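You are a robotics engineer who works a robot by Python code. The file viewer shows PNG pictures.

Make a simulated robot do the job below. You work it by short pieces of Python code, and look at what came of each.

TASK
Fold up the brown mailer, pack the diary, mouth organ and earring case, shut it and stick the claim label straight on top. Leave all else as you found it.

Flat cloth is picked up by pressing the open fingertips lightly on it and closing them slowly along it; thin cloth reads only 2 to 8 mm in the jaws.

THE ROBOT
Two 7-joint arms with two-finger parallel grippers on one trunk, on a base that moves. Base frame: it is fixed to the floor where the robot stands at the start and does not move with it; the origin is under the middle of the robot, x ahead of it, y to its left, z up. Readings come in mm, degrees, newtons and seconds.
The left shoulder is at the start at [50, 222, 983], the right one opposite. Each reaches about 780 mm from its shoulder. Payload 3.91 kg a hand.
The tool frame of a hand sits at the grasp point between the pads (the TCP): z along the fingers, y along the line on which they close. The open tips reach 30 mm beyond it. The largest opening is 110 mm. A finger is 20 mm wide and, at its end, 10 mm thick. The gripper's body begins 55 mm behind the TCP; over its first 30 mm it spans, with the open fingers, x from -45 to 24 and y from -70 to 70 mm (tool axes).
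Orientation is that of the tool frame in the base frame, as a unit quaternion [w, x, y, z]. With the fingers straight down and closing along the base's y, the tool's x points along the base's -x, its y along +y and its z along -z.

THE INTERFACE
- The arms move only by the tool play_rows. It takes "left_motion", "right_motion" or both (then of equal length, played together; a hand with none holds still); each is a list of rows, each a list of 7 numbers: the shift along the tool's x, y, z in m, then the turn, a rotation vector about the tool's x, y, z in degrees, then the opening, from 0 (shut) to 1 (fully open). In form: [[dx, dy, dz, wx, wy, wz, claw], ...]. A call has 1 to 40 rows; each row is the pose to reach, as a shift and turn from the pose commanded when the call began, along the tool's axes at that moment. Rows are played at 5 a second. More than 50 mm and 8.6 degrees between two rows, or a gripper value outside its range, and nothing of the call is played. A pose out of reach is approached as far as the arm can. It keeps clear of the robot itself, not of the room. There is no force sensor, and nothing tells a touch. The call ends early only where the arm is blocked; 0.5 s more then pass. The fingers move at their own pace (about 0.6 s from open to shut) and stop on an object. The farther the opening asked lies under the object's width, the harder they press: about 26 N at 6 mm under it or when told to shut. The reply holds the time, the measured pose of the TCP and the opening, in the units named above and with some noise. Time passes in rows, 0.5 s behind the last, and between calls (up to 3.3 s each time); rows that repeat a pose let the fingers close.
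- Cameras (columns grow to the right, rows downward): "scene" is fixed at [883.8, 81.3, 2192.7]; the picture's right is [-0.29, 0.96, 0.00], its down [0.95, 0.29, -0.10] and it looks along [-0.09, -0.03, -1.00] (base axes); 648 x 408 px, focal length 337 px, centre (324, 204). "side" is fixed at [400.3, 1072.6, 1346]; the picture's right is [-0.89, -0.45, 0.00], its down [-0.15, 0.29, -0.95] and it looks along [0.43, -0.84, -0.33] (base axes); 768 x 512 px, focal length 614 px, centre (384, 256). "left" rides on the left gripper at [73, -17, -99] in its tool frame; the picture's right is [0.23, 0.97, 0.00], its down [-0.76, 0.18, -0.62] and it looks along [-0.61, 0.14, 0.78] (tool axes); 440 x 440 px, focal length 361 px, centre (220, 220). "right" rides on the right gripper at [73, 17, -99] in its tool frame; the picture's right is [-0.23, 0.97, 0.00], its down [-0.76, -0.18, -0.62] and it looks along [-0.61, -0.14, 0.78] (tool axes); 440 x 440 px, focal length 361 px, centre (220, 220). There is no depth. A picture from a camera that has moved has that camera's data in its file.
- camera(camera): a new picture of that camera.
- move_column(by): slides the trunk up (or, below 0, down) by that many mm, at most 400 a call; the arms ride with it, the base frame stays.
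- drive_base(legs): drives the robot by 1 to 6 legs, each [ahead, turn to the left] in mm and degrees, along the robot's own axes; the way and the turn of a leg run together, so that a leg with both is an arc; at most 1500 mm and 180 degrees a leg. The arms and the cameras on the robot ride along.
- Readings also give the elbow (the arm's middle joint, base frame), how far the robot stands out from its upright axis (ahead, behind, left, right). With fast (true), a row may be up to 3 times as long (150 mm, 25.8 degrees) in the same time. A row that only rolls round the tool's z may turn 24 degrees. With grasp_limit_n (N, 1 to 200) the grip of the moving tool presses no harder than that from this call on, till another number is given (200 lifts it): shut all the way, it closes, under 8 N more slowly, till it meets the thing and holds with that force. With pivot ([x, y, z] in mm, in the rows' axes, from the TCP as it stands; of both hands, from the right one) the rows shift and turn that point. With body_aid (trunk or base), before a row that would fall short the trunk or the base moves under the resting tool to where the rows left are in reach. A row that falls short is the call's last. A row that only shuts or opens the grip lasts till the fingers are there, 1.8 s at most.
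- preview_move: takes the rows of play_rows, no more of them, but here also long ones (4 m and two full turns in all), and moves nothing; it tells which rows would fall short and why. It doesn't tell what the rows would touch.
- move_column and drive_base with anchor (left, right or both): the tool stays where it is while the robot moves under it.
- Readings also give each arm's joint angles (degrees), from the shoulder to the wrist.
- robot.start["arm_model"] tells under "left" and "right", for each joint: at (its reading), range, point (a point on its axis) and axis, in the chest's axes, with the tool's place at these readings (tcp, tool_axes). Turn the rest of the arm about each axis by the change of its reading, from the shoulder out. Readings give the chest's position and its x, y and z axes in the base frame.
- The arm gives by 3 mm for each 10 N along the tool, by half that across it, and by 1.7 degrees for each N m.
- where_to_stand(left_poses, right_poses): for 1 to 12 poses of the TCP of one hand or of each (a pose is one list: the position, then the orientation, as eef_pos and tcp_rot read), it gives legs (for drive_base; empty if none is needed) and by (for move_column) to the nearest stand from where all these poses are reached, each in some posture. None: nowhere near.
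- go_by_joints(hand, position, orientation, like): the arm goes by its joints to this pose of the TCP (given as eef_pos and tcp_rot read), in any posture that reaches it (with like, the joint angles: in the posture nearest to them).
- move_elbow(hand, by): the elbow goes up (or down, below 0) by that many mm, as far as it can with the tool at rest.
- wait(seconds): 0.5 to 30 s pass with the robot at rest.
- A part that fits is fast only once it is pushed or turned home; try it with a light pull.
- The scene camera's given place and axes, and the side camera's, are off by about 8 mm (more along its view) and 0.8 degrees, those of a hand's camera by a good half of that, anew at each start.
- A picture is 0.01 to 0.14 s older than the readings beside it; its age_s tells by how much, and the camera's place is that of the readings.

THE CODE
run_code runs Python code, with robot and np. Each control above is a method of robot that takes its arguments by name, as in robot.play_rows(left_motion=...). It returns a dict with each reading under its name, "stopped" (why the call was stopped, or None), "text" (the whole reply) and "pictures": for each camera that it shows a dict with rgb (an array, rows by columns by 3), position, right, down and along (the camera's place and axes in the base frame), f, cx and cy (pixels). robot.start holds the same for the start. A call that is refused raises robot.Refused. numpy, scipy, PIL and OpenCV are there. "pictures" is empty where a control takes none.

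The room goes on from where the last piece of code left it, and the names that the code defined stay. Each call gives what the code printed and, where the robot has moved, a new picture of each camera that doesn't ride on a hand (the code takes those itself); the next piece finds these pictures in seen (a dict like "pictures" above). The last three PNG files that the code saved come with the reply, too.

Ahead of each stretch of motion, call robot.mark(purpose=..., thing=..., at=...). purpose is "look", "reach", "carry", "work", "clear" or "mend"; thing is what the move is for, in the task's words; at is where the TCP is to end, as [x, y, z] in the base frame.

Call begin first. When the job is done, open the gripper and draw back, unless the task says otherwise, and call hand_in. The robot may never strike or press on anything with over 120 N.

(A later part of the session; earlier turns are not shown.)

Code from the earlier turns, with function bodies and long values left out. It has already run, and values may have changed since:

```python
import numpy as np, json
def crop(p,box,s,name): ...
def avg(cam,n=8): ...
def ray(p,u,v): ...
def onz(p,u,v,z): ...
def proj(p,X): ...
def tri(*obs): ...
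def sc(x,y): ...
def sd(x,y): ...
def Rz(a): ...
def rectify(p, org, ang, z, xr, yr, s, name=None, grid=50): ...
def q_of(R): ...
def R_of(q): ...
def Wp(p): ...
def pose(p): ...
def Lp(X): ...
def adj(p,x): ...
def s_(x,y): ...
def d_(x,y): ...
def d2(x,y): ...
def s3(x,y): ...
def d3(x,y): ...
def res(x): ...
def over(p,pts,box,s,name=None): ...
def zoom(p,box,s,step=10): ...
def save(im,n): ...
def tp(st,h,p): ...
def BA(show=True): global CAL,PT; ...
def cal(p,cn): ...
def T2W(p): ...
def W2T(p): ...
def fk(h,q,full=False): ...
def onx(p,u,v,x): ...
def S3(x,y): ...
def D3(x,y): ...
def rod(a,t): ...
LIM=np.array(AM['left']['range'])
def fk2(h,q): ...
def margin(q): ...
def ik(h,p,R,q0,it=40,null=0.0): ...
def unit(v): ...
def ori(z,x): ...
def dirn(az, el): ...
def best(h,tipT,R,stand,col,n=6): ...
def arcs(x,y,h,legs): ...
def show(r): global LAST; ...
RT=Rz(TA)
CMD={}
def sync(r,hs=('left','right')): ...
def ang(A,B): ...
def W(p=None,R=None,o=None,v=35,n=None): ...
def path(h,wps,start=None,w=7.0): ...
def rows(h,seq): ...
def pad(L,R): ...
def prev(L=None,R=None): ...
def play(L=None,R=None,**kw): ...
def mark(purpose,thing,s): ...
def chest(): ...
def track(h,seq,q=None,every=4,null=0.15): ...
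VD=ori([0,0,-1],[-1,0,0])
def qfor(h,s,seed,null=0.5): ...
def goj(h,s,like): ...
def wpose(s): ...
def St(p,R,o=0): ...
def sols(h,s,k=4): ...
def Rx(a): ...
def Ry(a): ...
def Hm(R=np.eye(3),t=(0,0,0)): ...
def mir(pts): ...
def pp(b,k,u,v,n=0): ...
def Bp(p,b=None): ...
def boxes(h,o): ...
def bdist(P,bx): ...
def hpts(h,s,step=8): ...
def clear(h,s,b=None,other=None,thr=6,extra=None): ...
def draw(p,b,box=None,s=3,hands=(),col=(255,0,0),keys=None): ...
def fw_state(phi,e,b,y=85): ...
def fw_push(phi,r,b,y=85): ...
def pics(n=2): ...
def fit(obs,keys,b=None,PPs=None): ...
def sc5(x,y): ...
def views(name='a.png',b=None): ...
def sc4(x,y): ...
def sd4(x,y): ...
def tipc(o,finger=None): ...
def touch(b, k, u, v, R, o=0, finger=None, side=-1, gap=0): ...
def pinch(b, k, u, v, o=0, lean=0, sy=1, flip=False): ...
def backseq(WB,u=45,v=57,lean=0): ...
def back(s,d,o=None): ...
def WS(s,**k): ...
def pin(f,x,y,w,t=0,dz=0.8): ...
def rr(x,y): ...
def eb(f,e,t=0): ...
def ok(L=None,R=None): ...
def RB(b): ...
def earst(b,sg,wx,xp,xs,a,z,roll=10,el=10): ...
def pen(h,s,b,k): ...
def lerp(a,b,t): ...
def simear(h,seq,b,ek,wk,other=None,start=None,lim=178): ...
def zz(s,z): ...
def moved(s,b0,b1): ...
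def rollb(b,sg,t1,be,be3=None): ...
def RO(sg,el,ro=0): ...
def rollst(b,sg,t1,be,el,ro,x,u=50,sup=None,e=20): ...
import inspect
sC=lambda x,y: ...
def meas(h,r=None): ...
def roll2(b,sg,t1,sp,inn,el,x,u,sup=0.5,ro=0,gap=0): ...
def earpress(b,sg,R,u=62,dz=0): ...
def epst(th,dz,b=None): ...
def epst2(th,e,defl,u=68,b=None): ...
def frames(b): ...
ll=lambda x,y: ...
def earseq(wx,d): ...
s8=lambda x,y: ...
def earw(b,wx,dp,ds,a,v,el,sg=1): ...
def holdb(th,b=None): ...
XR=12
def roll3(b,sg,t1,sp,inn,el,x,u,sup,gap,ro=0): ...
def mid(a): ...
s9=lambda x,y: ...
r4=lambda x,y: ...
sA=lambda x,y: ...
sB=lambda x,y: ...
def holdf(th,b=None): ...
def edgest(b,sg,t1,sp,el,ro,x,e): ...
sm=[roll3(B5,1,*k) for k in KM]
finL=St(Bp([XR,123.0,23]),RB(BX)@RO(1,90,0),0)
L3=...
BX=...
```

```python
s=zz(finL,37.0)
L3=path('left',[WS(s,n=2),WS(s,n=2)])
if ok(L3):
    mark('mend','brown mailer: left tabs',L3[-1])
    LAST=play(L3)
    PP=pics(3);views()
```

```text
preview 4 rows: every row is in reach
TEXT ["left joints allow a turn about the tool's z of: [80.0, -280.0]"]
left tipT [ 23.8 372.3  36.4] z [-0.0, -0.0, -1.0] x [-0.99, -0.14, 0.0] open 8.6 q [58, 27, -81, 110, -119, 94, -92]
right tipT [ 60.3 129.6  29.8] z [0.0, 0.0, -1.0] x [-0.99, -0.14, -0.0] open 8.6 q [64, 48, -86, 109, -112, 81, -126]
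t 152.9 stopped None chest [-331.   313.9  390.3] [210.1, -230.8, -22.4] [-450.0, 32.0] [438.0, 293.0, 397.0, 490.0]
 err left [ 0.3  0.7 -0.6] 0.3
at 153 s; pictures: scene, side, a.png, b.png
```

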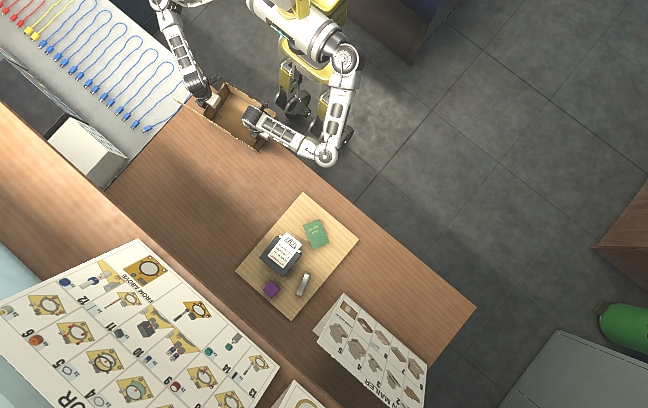

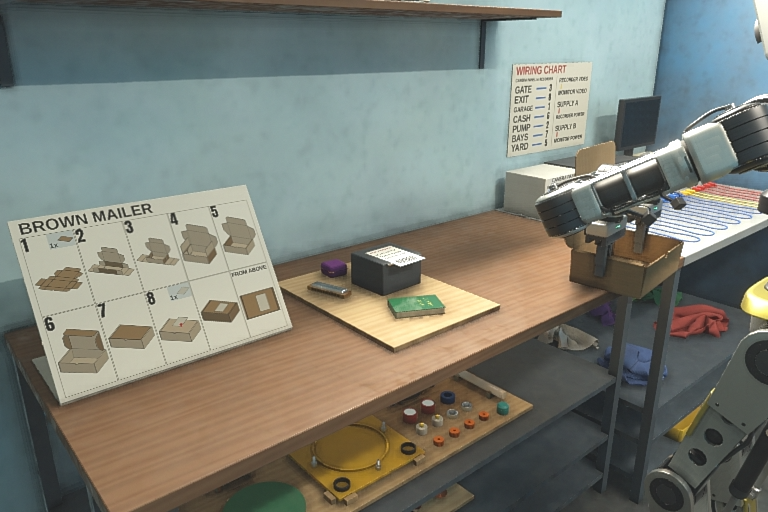

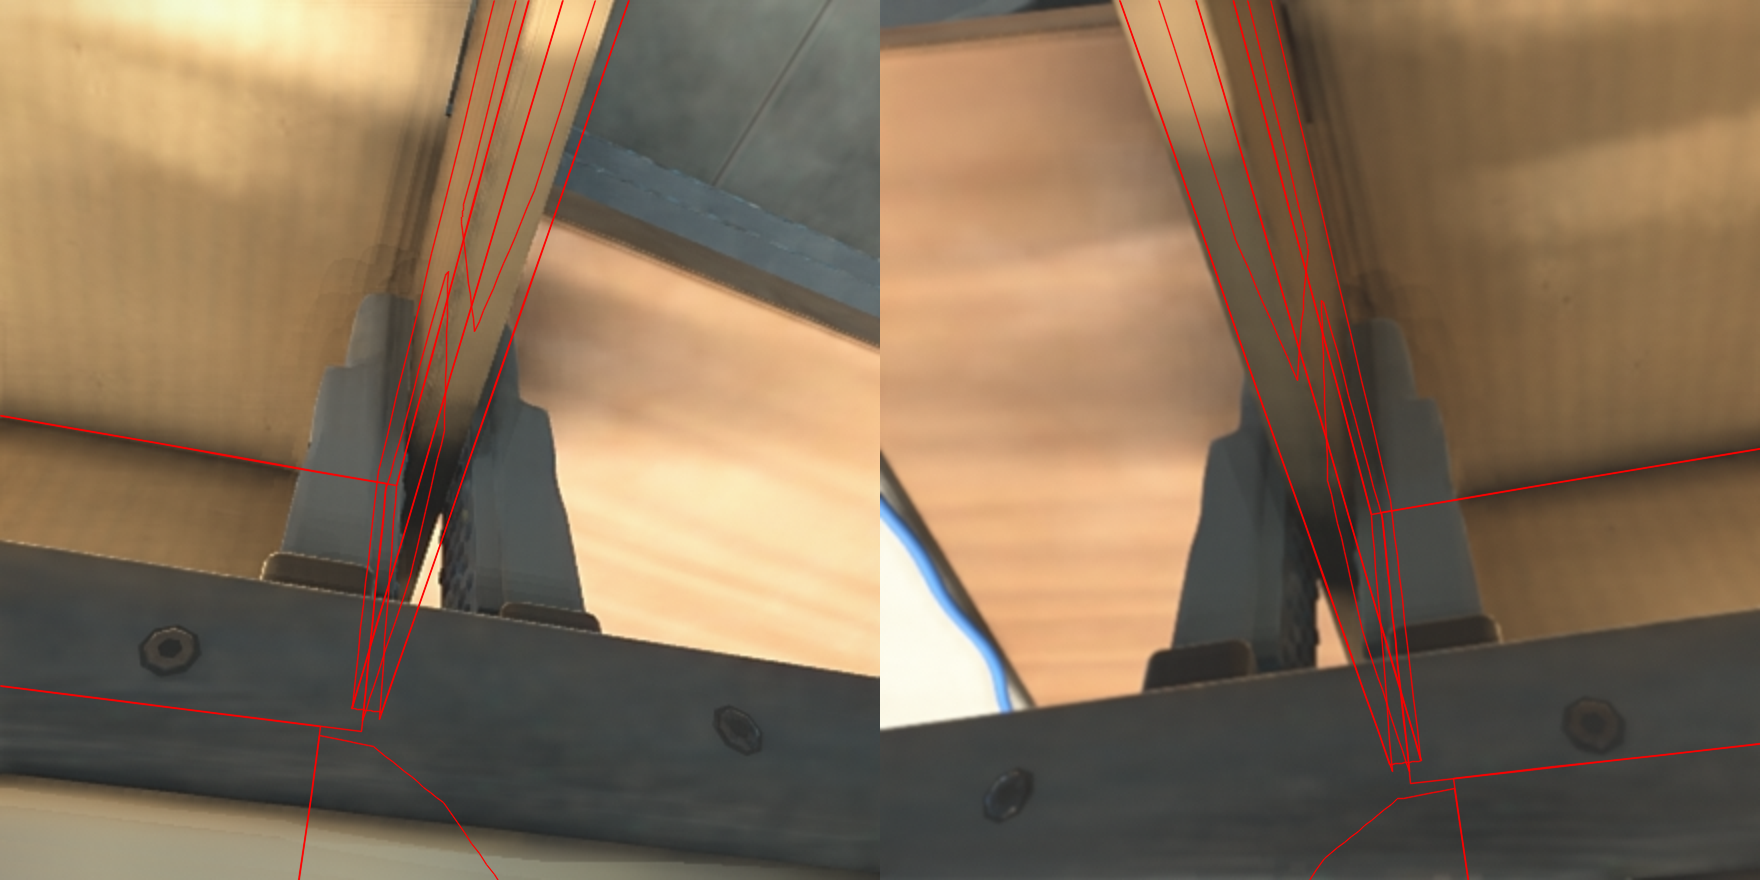

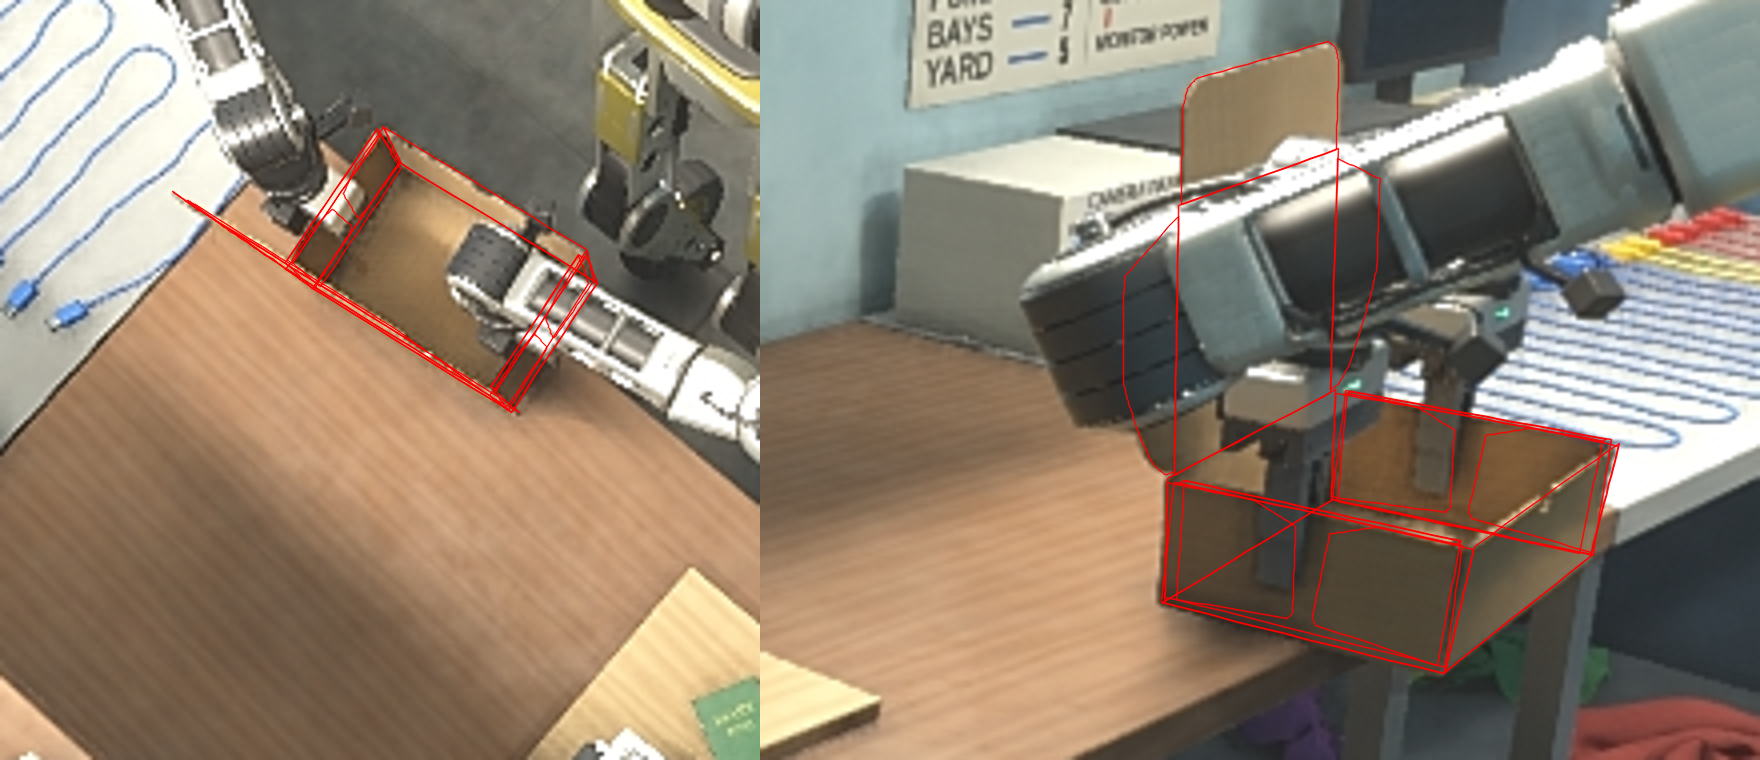

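```python
s=zz(finL,29.0)
L3=path('left',[WS(s,n=2),WS(s,n=1)])
if ok(L3):
    mark('work','brown mailer: left tabs',L3[-1])
    LAST=play(L3)
PP=pics(5)
save(draw(PP['scene'],None,(230,0,400,180),7),'a.png');save(draw(PP['side'],None,(280,250,768,512),3),'b.png')
im=np.hstack([draw(PP['left'],None,(150,0,350,200),4),draw(PP['right'],None,(100,0,300,200),4)]);save(im,'c.png')
```

```text
preview 3 rows: every row is in reach
TEXT ["left joints allow a turn about the tool's z of: [80.0, -280.0]"]
left tipT [ 23.8 372.3  36. ] z [-0.0, -0.0, -1.0] x [-0.99, -0.14, 0.0] open 8.6 q [58, 27, -81, 109, -119, 94, -93]
right tipT [ 60.3 129.6  29.8] z [0.0, 0.0, -1.0] x [-0.99, -0.14, -0.0] open 8.6 q [64, 48, -86, 109, -112, 81, -126]
t 153.5 stopped None chest [-331.2  313.7  390.3] [210.1, -230.8, -22.4] [-450.0, 32.0] [438.0, 293.0, 397.0, 490.0]
 err left [0.3 0.7 7. ] 0.3
at 154 s; pictures: scene, side, a.png, b.png, c.png
```

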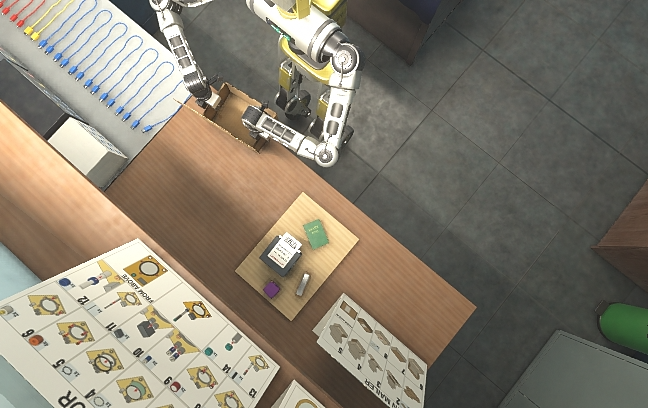

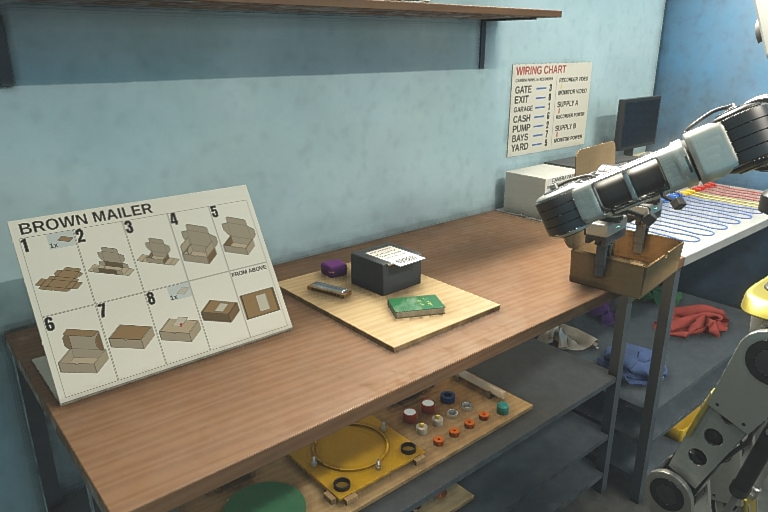

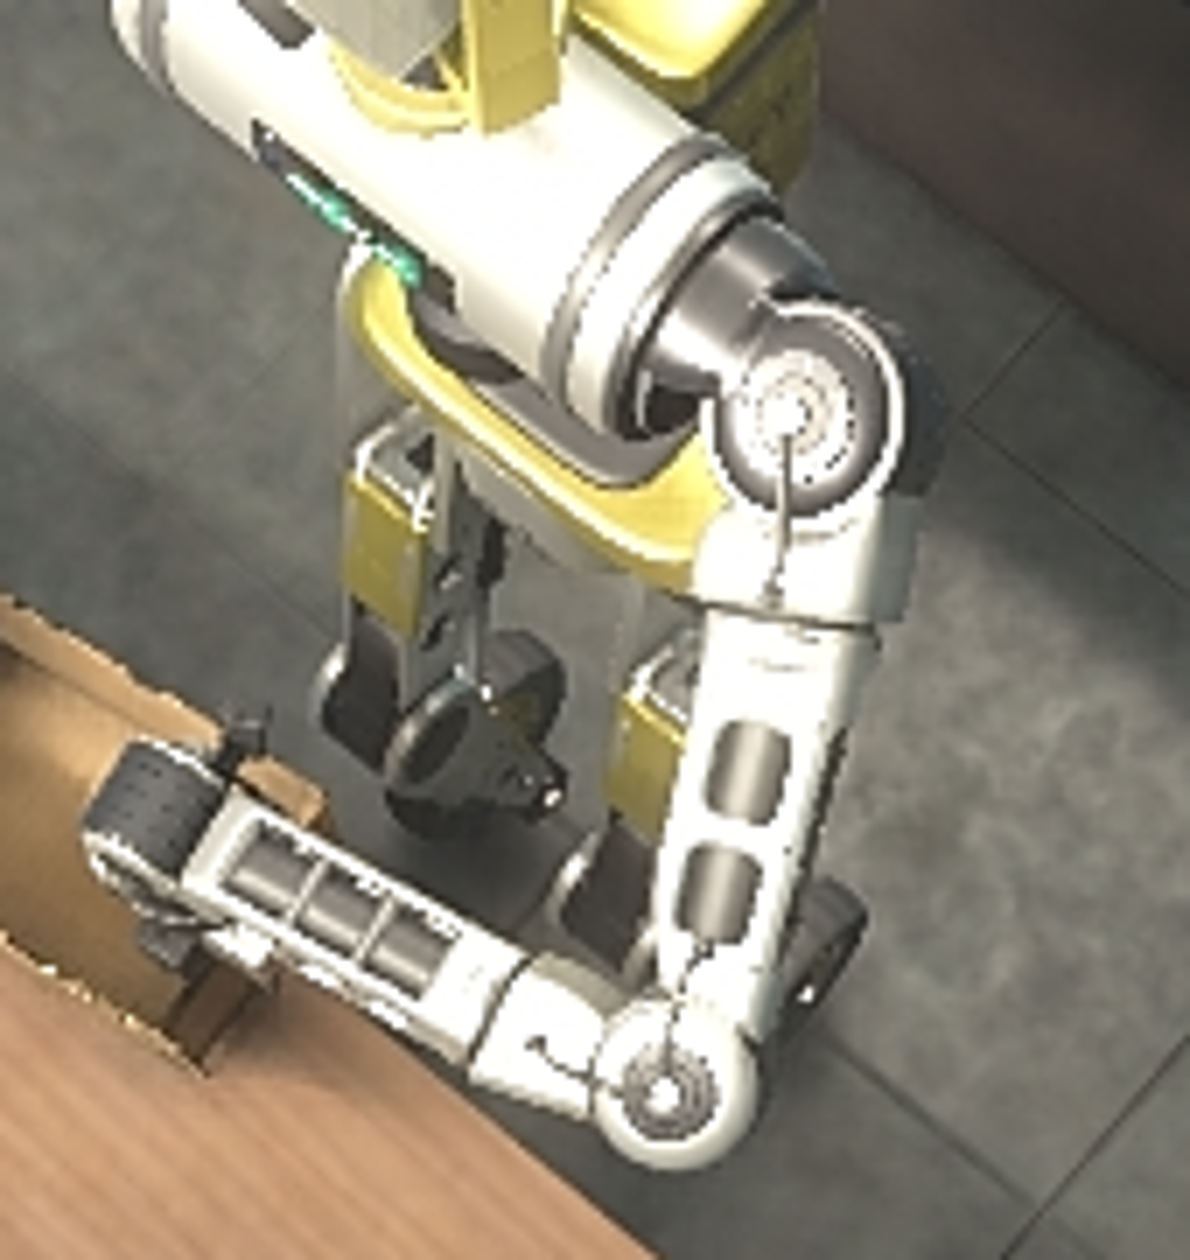

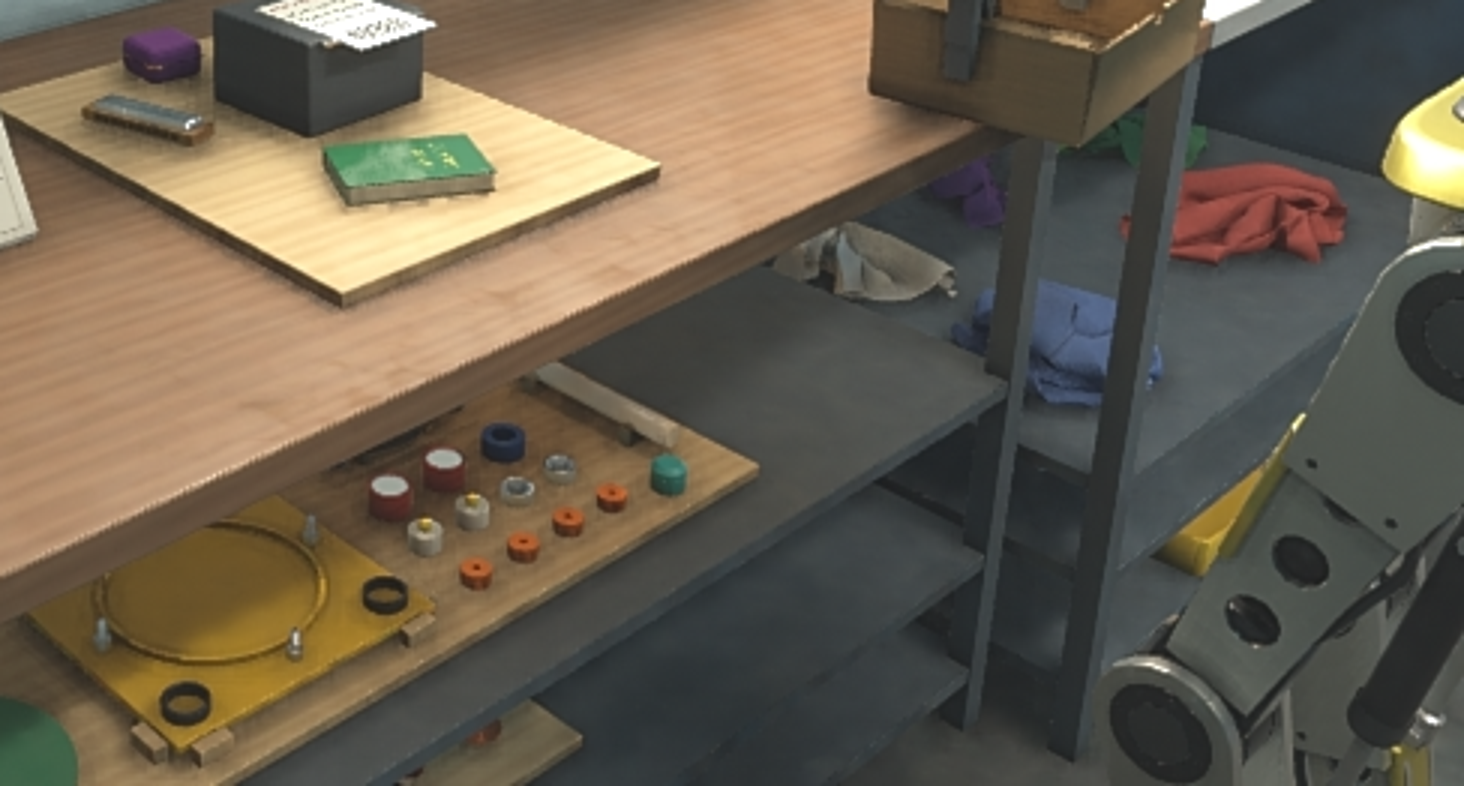

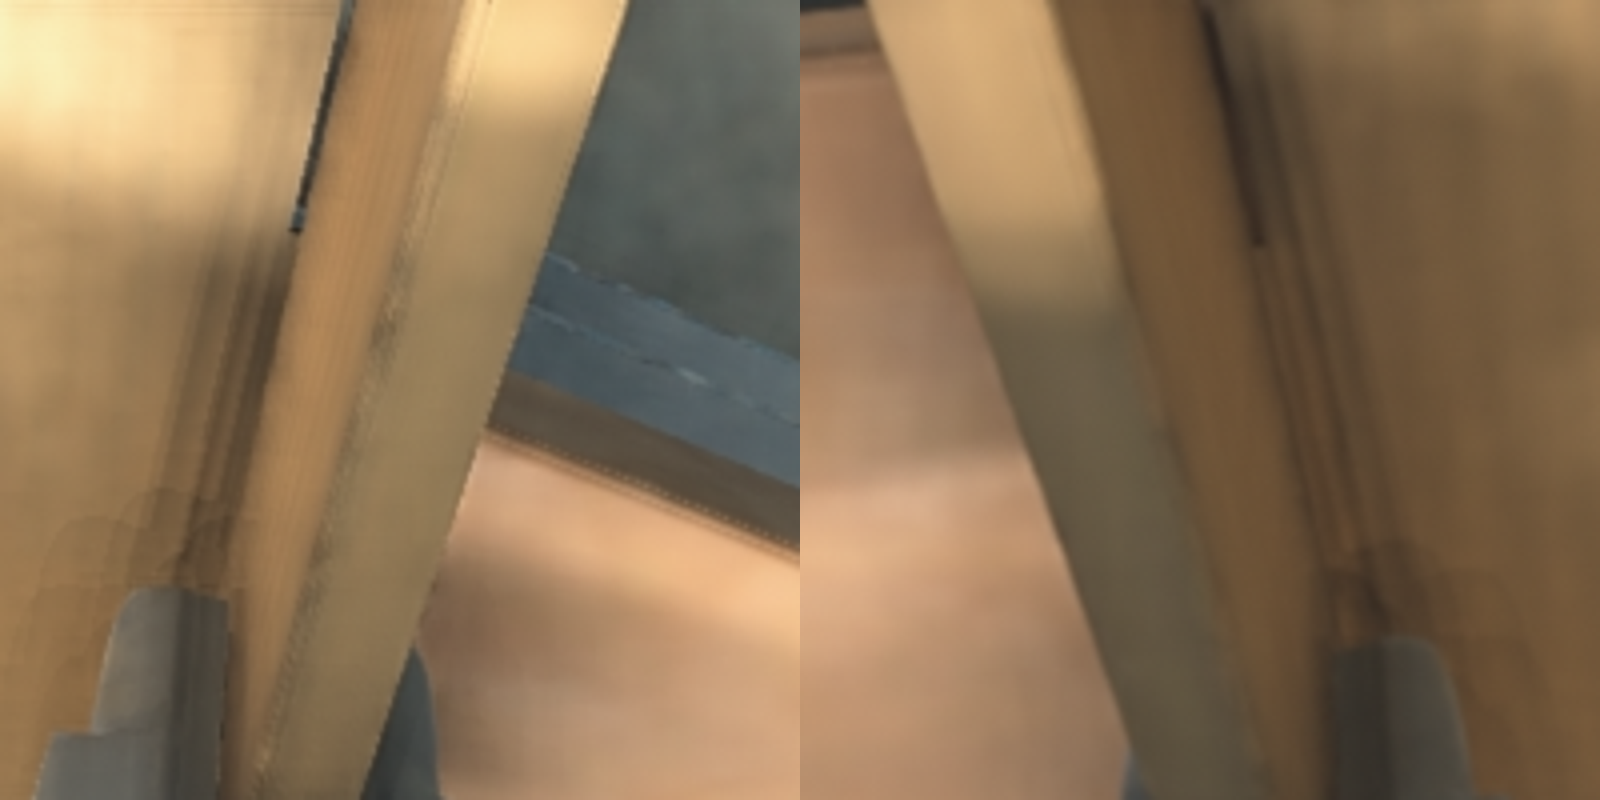

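```python
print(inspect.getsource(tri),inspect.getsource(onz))
def ray(p,u,v):
    d=p['along']+p['right']*(u-p['cx'])/p['f']+p['down']*(v-p['cy'])/p['f'];return W2T(p['position']),RT.T@d
def onT(p,u,v,z,ax=2):
    o,d=ray(p,u,v);return o+d*(z-o[ax])/d[ax]
for y in (420,460,500): print('pelvis',onT(PP['side'],741.7,303.3,y,1),'knee',onT(PP['side'],648,482,y,1),onT(PP['side'],666.7,490,y,1))
for z in (-40,0,40): print('scene pelvis',z,onT(PP['scene'],322.9,80,z),onT(PP['scene'],282,47,z),onT(PP['scene'],298,66,z))
for z in (-450,-400): print('scene knee',onT(PP['scene'],276,103,z),onT(PP['scene'],286,110,z),onT(PP['scene'],310,130,z))
for z in (-250,-300): print('shelf',onT(PP['side'],280+1005/3,250+385/3,z),onT(PP['side'],280+400/3,250+770/3,z))
save(draw(PP['scene'],None,(225,185,365,325),9),'a.png');save(draw(PP['side'],None,(295,235,465,335),10),'b.png')
```

```text
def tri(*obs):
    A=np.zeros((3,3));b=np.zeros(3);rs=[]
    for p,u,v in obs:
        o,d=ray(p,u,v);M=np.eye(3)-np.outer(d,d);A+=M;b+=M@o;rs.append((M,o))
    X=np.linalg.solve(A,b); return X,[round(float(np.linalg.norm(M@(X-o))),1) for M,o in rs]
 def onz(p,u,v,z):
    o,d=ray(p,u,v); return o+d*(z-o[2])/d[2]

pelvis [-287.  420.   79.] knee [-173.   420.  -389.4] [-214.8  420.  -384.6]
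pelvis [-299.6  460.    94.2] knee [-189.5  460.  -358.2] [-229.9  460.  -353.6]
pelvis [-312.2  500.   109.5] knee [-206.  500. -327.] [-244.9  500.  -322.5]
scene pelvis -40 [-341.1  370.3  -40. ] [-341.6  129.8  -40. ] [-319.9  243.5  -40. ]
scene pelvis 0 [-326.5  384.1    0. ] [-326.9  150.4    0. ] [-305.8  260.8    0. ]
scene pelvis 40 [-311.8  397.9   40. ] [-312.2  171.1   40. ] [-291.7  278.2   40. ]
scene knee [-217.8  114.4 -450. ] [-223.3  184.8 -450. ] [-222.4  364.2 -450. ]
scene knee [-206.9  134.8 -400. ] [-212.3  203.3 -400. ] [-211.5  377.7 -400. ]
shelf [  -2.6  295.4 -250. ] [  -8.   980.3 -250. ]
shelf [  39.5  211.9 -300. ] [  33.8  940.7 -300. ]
at 154 s; pictures: a.png, b.png
```

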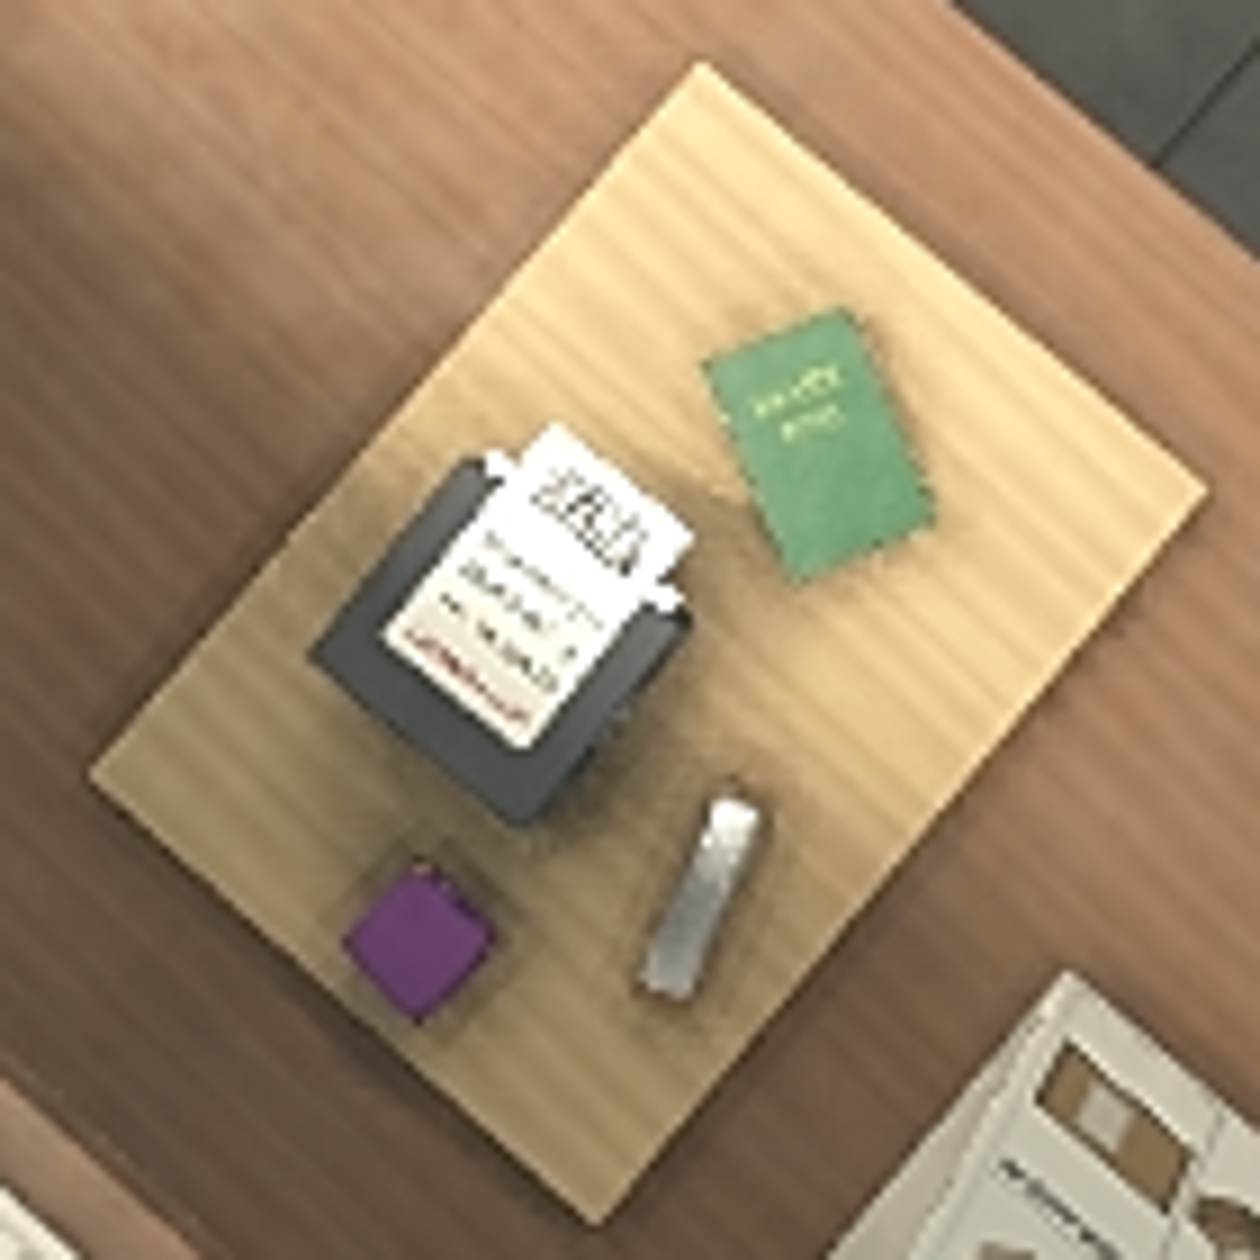

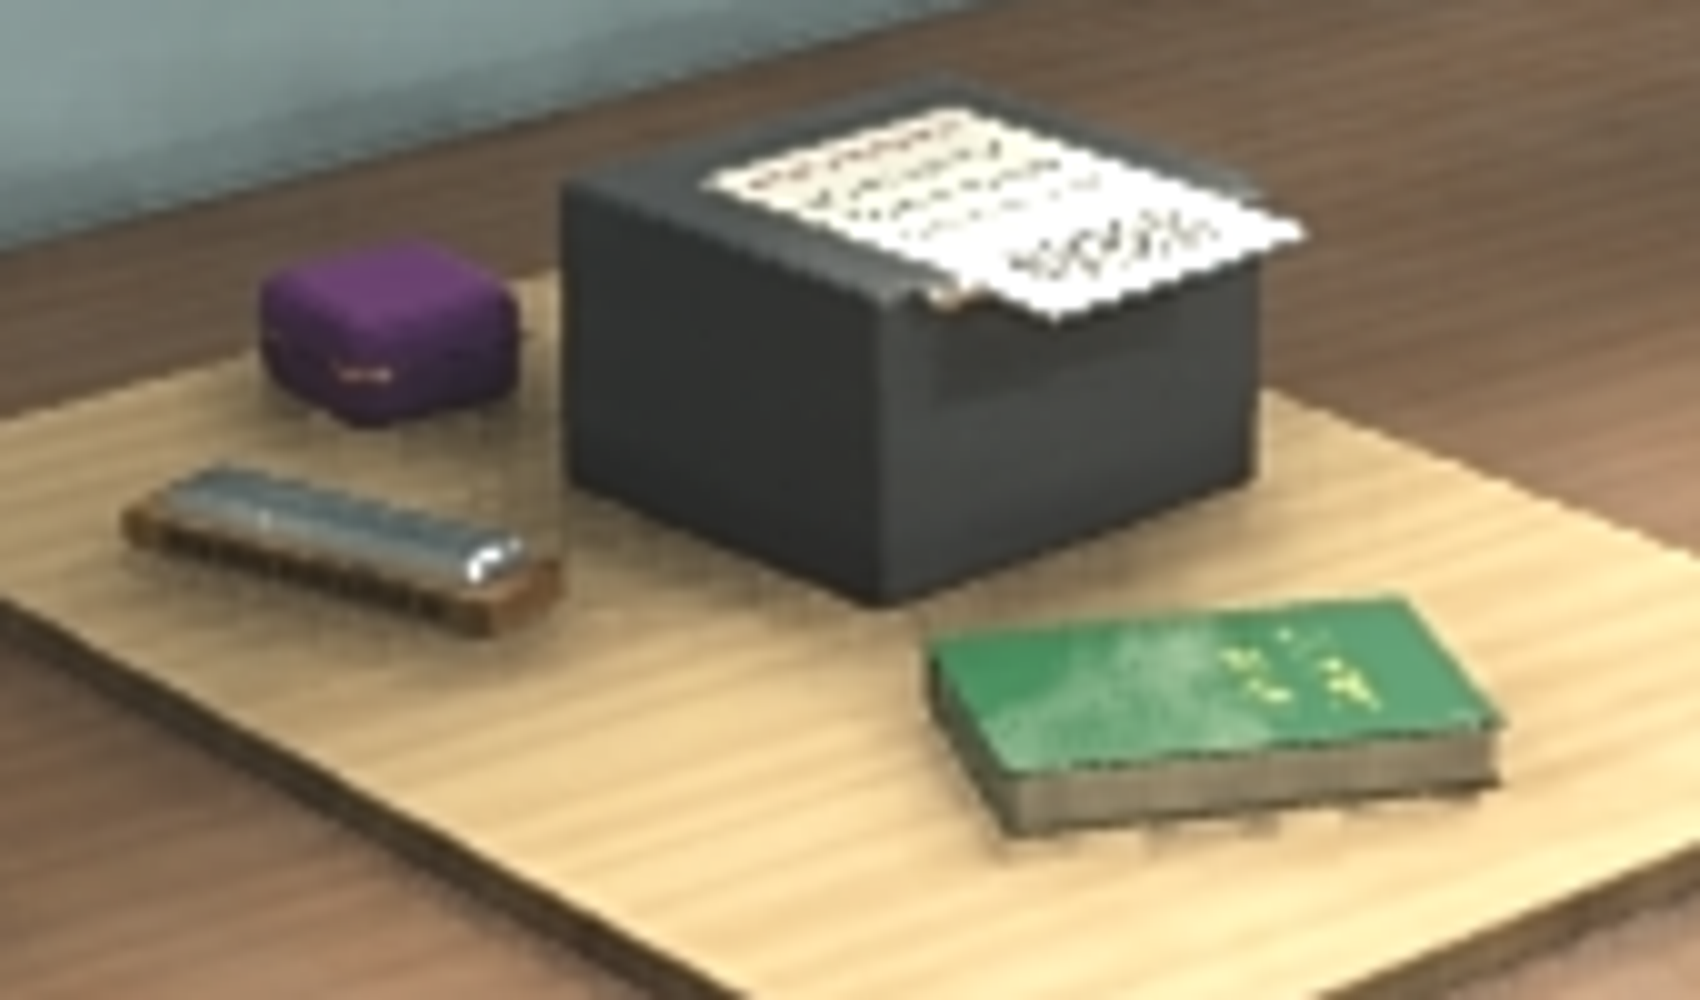

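```python
def ray(p,u,v):
    d=p['along']+p['right']*(u-p['cx'])/p['f']+p['down']*(v-p['cy'])/p['f'];return p['position'],d/np.linalg.norm(d)
def onT(p,u,v,z,ax=2):
    o,d=ray(p,u,v);o=W2T(o);d=RT.T@d;return o+d*(z-o[ax])/d[ax]
def triT(*o):
    X,e=tri(*o);return W2T(X).round(1),e
sA=lambda x,y:(PP['scene'],225+x/9,185+y/9);sB=lambda x,y:(PP['side'],295+x/10,235+y/10)
IT={}
for n,a,b in [('d1',(845,303),(1508,720)),('d2',(938,520),(1003,778)),('d3',(795,587),(922,638)),('d4',(700,362),(1402,595)),
 ('l1',(555,422),(1312,235)),('l2',(696,537),(1055,322)),('l3',(522,752),(700,185)),('l4',(380,635),(965,105)),
 ('disp_bl',(520,828),(562,185)),('disp_fl',(692,620),(880,303)),('disp_br',(308,655),(935,72)),
 ('case',(418,945),(390,272)),('org_f',(735,800),(505,555)),('org_b',(665,997),(195,478))]:
    IT[n],e=triT(sA(*a),sB(*b));print(n,IT[n],e)
for px in ((418,1022),(345,940),(418,870),(492,940)): print('case',onT(*sA(*px),40))
for px in ((718,778),(768,800),(690,1008),(635,990)): print('org',onT(*sA(*px),25))
print(LIM)
```

```text
d1 [136.6 760.   27.7] [0.9, 0.9]
d2 [183.3 854.1  26.4] [2.0, 2.0]
d3 [245.3 824.3  28.6] [0.5, 0.5]
d4 [198.5 728.3  27.3] [1.3, 1.3]
l1 [255.6 703.2  88. ] [0.1, 0.1]
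l2 [253.6 780.3  86.4] [0.4, 0.4]
l3 [368.4 784.   88.5] [1.0, 1.0]
l4 [369.8 705.9  90.8] [0.4, 0.4]
disp_bl [392.9 804.1  86.7] [1.3, 1.3]
disp_fl [281.7 803.   88.3] [2.0, 2.0]
disp_br [397.1 689.4  88.9] [1.3, 1.3]
case [465.1 801.4  45.9] [1.1, 1.1]
org_f [332.7 865.7  31.3] [2.2, 2.2]
org_b [413.5 894.9  32.8] [1.0, 1.0]
case [490.  821.8  40. ]
case [484.7 775.   40. ]
case [442.  779.4  40. ]
case [443.4 823.2  40. ]
org [329.8 852.2  25. ]
org [322.7 875.   25. ]
org [411.9 907.2  25. ]
org [421.7 884.1  25. ]
[[ -66.  170.]
 [ -23.  147.]
 [-147.  147.]
 [   2.  144.]
 [-164.  164.]
 [-115.  115.]
 [-172.  172.]]
at 154 s; pictures: none, as the robot has not moved
```

```python
DX=165
def sh(s,dx=None): return St(s['p']-[DX if dx is None else dx,0,0],s['R'],s['o'])
def topg(p,az,tilt,o):
    # closing direction has azimuth az (90 = along y); fingers lean by tilt away from the robot
    R=Rz(az-90)@Ry(-tilt)@VD;return St(p,R,o)
print(topg([0,0,0],90,20,0)['R'])
BT=dict(BX,x=255,y=345,yaw=0)
T_={'diary':topg([187,783,14.5],153.6,20,84),'organ':topg([372,880,15],109.8,15,42),'case':topg([465,800,20],88,24,70),
'pd':topg(Bp([8,-55,4],BT),90,20,84),'po':topg(Bp([8,12,5],BT),90,15,42),'pc':topg(Bp([8,68,10],BT),90,24,70)}
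qL=LAST['left_joint angles'];qR=LAST['right_joint angles']
for n,s in T_.items():
    q,e=qfor('left',sh(s),qL);print(n,q.round(0),round(margin(q)),round(e,1))
def wing(b,S,o=0,u=26,v=112,lean=48,d=0):
    sg=1 if S=='L' else -1
    s=pinch(b,'w'+S,u,-sg*v,o,lean=-sg*lean,sy=1)
    if s['R'][:,0]@frames(b)['lid'][:3,0]<0: s=pinch(b,'w'+S,u,-sg*v,o,lean=-sg*lean,sy=-1)
    return back(s,d)
for h,S,q0 in (('left','L',qL),('right','R',qR)):
    q=q0
    for lid,w,d in ((0,0,50),(0,0,0),(0,30,0),(3,60,0),(10,93,0),(30,93,0),(45,93,0),(58,93,0)):
        b=dict(BT,lid=lid,wL=w,wR=w);s=wing(b,S,d=d);q,e=qfor(h,sh(s),q);print(h,lid,w,s['p'],s['R'][:,2],q.round(0),round(margin(q)),round(e,1),' '.join(a for a in clear(h,s,b,thr=8).split() if not(a[:3] in('tip','fin') and '/w' in a)))
```

```text
[[-0.9  0.   0.3]
 [ 0.   1.   0. ]
 [-0.3  0.  -0.9]]
diary [  46.   83.  -78.  111. -129.   66.  -76.] 33 0.0
organ [  66.   54.  -82.   38.  -91.   57. -172.] 0 14.8
case [  68.   36.  -72.   19.  -90.   52. -172.] 0 115.9
pd [  75.    9. -107.   94. -128.   73.  -84.] 32 0.0
po [  74.   22. -104.  100. -124.   72.  -92.] 40 0.0
pc [  74.   33. -108.  112. -139.   71.  -87.] 25 0.0
left 0 0 [354.6 519.  227.6] [-0.1 -0.7 -0.7] [ 83.  49. -78.  71. -56.  83. -68.] 32 0.0 
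left 0 0 [351.7 485.5 190.5] [-0.1 -0.7 -0.7] [ 82.  48. -85.  74. -54.  75. -68.] 40 0.0 
left 0 30 [338.8 482.  191.5] [ 0.3 -0.6 -0.8] [ 82.  60. -85. 101. -76.  53. -24.] 43 0.0 
left 3 60 [323.3 472.5 191.4] [ 0.6 -0.3 -0.8] [  81.   61.  -86.  122. -119.   55.   39.] 22 0.0 
left 10 93 [306.3 458.1 187.9] [ 0.7  0.  -0.7] [  96.   44. -109.  131. -145.   81.  101.] 13 0.0 
left 30 93 [271.3 458.1 168.8] [ 0.9  0.  -0.4] [ 109.   19. -147.  139. -164.   96.  147.] 0 34.3 
left 45 93 [250.4 458.1 147.2] [ 1.   0.  -0.1] [  99.   -1. -147.  133. -164.  115.  168.] 0 90.8 
left 58 93 [237.4 458.1 124.6] [1.  0.  0.1] [  87.  -10. -147.  125. -164.  115.  172.] 0 205.7 
right 0 0 [354.6 171.  227.6] [-0.1  0.7 -0.7] [ 84.  45. -80.  75. -57.  77. -61.] 38 0.0 
right 0 0 [351.7 204.5 190.5] [-0.1  0.7 -0.7] [ 82.  42. -84.  77. -57.  70. -61.] 45 0.0 
right 0 30 [338.8 208.  191.5] [ 0.3  0.6 -0.8] [ 83.  52. -87. 103. -83.  50. -12.] 41 0.0 
right 3 60 [323.3 217.5 191.4] [ 0.6  0.3 -0.8] [  84.   50.  -89.  121. -125.   59.   51.] 23 0.0 
right 10 93 [306.3 231.9 187.9] [ 0.7 -0.  -0.7] [ 101.   28. -113.  125. -139.   82.  111.] 19 0.0 
right 30 93 [271.3 231.9 168.8] [ 0.9 -0.  -0.4] [ 104.    9. -137.  132. -159.   99.  145.] 5 0.0 
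right 45 93 [250.4 231.9 147.2] [ 1.  -0.  -0.1] [  95.   -6. -147.  126. -164.  115.  161.] 0 32.6 
right 58 93 [237.4 231.9 124.6] [ 1.  -0.   0.1] [  85.  -16. -147.  117. -164.  115.  169.] 0 163.7
at 154 s; pictures: none, as the robot has not moved
```

```python
def wseq(b0,S,lean,lidend=54,u=30,v=112):
    ks=[(0,0,45),(0,0,0),(0,30,0),(2,60,0),(8,93,0),(22,93,0),(38,93,0),(lidend,93,0)]
    return path('left',[WS(wing(dict(b0,lid=l,wL=w,wR=w),S,u=u,v=v,lean=lean,d=d)) for l,w,d in ks[1:]],start=wing(dict(b0,lid=0,wL=0,wR=0),S,u=u,v=v,lean=lean,d=45))
def trk(h,seq,q,dx=None,dz=0):
    c,Rc=chest();q=np.array(q,float);mm=999;ee=0;q0=None
    for i,s in enumerate(seq):
        s=sh(s,dx);s['p']=s['p']-[0,0,dz]
        q,e=ik(h,Rc.T@(T2W(s['p']-30*s['R'][:,2])-c),Rc.T@RT@s['R'],q,40 if i==0 else 10,0.5 if i==0 else 0.15)
        if q0 is None:q0=q
        mm=min(mm,margin(q));ee=max(ee,e)
    return q0.round(0),q.round(0),round(mm),round(ee,1)
for bx in (255,300,340):
  for lean in (82,70):
    for dz in (0,-80):
      b0=dict(BT,x=bx,y=320)
      print(bx,lean,dz,trk('left',wseq(b0,'L',lean),qL,dz=dz),trk('right',wseq(b0,'R',lean),qR,dz=dz)[2:])
for n in ('organ','case'):
    print(n,wpose(T_[n]) if False else '',np.linalg.norm(sh(T_[n])['p']-220*T_[n]['R'][:,2]-[-280,536,391]));sols('left',sh(T_[n]))
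```

```text
255 82 0 (array([ 100.,   32., -101.,   75.,  -71.,   85.,  -48.]), array([  96.,   24., -135.,  139., -164.,   95.,  136.]), 0, np.float64(23.8)) (0, np.float64(11.4))
255 82 -80 (array([ 112.,   29., -106.,   71.,  -61.,   90.,  -50.]), array([ 107.,   31., -124.,  144., -153.,   94.,  128.]), 0, np.float64(20.9)) (0, np.float64(7.7))
255 70 0 (array([ 93.,  38., -92.,  76., -69.,  82., -53.]), array([ 100.,    4., -147.,  135., -164.,  107.,  159.]), 0, np.float64(23.2)) (0, np.float64(15.0))
255 70 -80 (array([106.,  36., -98.,  72., -59.,  87., -53.]), array([ 107.,   19., -136.,  144., -164.,  106.,  142.]), 0, np.float64(21.0)) (0, np.float64(7.8))
300 82 0 (array([  98.,   23., -101.,   57.,  -70.,   88.,  -57.]), array([  95.,   30., -130.,  131., -164.,   87.,  127.]), 0, np.float64(25.2)) (0, np.float64(13.8))
300 82 -80 (array([ 109.,   20., -106.,   51.,  -61.,   94.,  -60.]), array([ 106.,   34., -122.,  138., -154.,   87.,  120.]), 6, np.float64(0.0)) (7, np.float64(0.0))
300 70 0 (array([ 93.,  29., -93.,  58., -67.,  85., -61.]), array([ 103.,    8., -147.,  129., -164.,   97.,  155.]), 0, np.float64(37.5)) (0, np.float64(26.9))
300 70 -80 (array([105.,  27., -99.,  54., -58.,  91., -62.]), array([ 108.,   24., -135.,  139., -164.,   96.,  135.]), 0, np.float64(19.6)) (0, np.float64(7.8))
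340 82 0 (array([ 95.,  12., -96.,  32., -74.,  93., -69.]), array([  92.,   33., -125.,  124., -164.,   80.,  120.]), 0, np.float64(19.8)) (0, np.float64(10.4))
340 82 -80 (array([102.,   5., -99.,  19., -70., 102., -75.]), array([ 104.,   36., -119.,  130., -153.,   80.,  114.]), 11, np.float64(0.0)) (12, np.float64(0.0))
340 70 0 (array([ 92.,  18., -90.,  34., -69.,  90., -72.]), array([ 104.,   11., -147.,  123., -164.,   88.,  151.]), 0, np.float64(44.0)) (0, np.float64(33.2))
340 70 -80 (array([101.,  13., -96.,  26., -62.,  98., -74.]), array([ 106.,   28., -132.,  132., -164.,   89.,  129.]), 0, np.float64(27.2)) (0, np.float64(15.5))
organ  565.7094805206
     [ 48.  31.  19.  38.   9. -78. -16.] 36
     [ 54.  50. -48.  38.  66. -65.   2.] 36
case  583.8859134355345
     [ 61.  26.   9.  18.  17. -62. -34.] 16
     [ 65.  34. -53.  18.  73. -55. -27.] 16
     [ 70.  36. -85.  18. 102. -51. -26.] 16
     [  66.   35.  -59.   18. -101.   54.  154.] 16
at 154 s; pictures: none, as the robot has not moved
```

```python
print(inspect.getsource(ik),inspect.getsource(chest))
def swv(h,s,dx=None,dz=0,n=60,pos=True):
    c,Rc=chest();s=sh(s,dx);s['p']=s['p']-[0,0,dz];rng=np.random.default_rng(0);out=[]
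    for i in range(n):
        sd=rng.uniform(LIM[:,0]*0.8,LIM[:,1]*0.8);sd[3]=90
        if pos is not None: sd[5]=abs(sd[5])*(1 if pos else -1)
        q,e=ik(h,Rc.T@(T2W(s['p']-30*s['R'][:,2])-c),Rc.T@RT@s['R'],sd,40,0.0)
        if e<1 and (pos is None or (q[5]>0)==pos) and all(np.abs(q-o).max()>14 for o in out): out.append(q)
    out.sort(key=lambda q:q[2])
    for q in out: print('    ',q.round(0),round(margin(q)))
b0=dict(BT,x=280,y=320)
for l,w in ((0,0),(2,60),(22,93),(54,93)):
    print(l,w);swv('left',wing(dict(b0,lid=l,wL=w),'L',u=30,v=112,lean=82))
```

```text
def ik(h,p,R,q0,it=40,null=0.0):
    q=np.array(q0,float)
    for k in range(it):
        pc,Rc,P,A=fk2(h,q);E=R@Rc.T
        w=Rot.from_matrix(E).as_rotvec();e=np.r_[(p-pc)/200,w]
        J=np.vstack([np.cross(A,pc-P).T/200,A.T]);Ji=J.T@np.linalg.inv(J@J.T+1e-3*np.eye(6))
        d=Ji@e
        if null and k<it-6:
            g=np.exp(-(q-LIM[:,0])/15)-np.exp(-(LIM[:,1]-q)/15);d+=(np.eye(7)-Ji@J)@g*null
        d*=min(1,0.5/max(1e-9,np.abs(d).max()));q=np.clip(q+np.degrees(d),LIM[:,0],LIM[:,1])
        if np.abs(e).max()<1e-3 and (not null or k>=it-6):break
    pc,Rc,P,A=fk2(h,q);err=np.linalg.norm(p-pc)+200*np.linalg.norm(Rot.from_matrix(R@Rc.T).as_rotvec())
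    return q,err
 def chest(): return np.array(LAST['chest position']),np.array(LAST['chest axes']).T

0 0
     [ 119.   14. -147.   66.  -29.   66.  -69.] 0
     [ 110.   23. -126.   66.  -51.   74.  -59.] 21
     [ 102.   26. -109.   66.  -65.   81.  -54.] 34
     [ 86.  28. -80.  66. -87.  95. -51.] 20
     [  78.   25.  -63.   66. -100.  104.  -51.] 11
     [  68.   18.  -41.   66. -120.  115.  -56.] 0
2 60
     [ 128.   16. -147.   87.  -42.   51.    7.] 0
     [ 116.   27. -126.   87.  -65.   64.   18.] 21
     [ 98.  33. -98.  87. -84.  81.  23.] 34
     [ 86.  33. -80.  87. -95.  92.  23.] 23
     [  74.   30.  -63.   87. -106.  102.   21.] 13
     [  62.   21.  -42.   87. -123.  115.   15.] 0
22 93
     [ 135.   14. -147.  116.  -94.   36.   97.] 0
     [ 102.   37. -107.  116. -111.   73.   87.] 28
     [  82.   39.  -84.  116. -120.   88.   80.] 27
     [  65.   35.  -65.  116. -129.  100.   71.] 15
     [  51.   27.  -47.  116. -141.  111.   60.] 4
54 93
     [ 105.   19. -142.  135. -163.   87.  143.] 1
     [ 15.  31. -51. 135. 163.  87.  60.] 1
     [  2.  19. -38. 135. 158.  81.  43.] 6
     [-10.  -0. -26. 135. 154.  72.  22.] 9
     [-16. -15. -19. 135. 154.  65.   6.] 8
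at 154 s; pictures: none, as the robot has not moved
```

```python
sync(LAST,['left']);CMD['left']['o']=8
BX.update(x=30.2,y=249.2,yaw=8.5)
L0_=CMD['left']
Lw=path('left',[W(L0_['p']+[0,0,1],L0_['R'],24,n=1),W(L0_['p']+[0,0,25],L0_['R'],34,n=1),W(L0_['p']+[-4,6,68],L0_['R'],44,n=2)])
if ok(Lw):
    mark('clear','brown mailer: left side wall',Lw[-1])
    LAST=play(Lw)
    PP=pics(3);views()
```

```text
preview 4 rows: every row is in reach
TEXT ["left joints allow a turn about the tool's z of: [80.0, -270.0]"]
left tipT [ 20.7 378.   94.9] z [0.0, -0.0, -1.0] x [-0.99, -0.14, -0.0] open 43.3 q [63, 28, -76, 115, -111, 100, -90]
right tipT [ 60.4 129.5  29.8] z [0.0, 0.01, -1.0] x [-0.99, -0.15, -0.01] open 8.6 q [64, 48, -86, 109, -111, 81, -126]
t 155.4 stopped None chest [-331.6  314.1  391.1] [210.1, -230.8, -22.4] [-450.0, 32.0] [438.0, 293.0, 407.0, 491.0]
 err left [ 0.9 -0.3 -9.1] 0.2
at 155 s; pictures: scene, side, a.png, b.png
```

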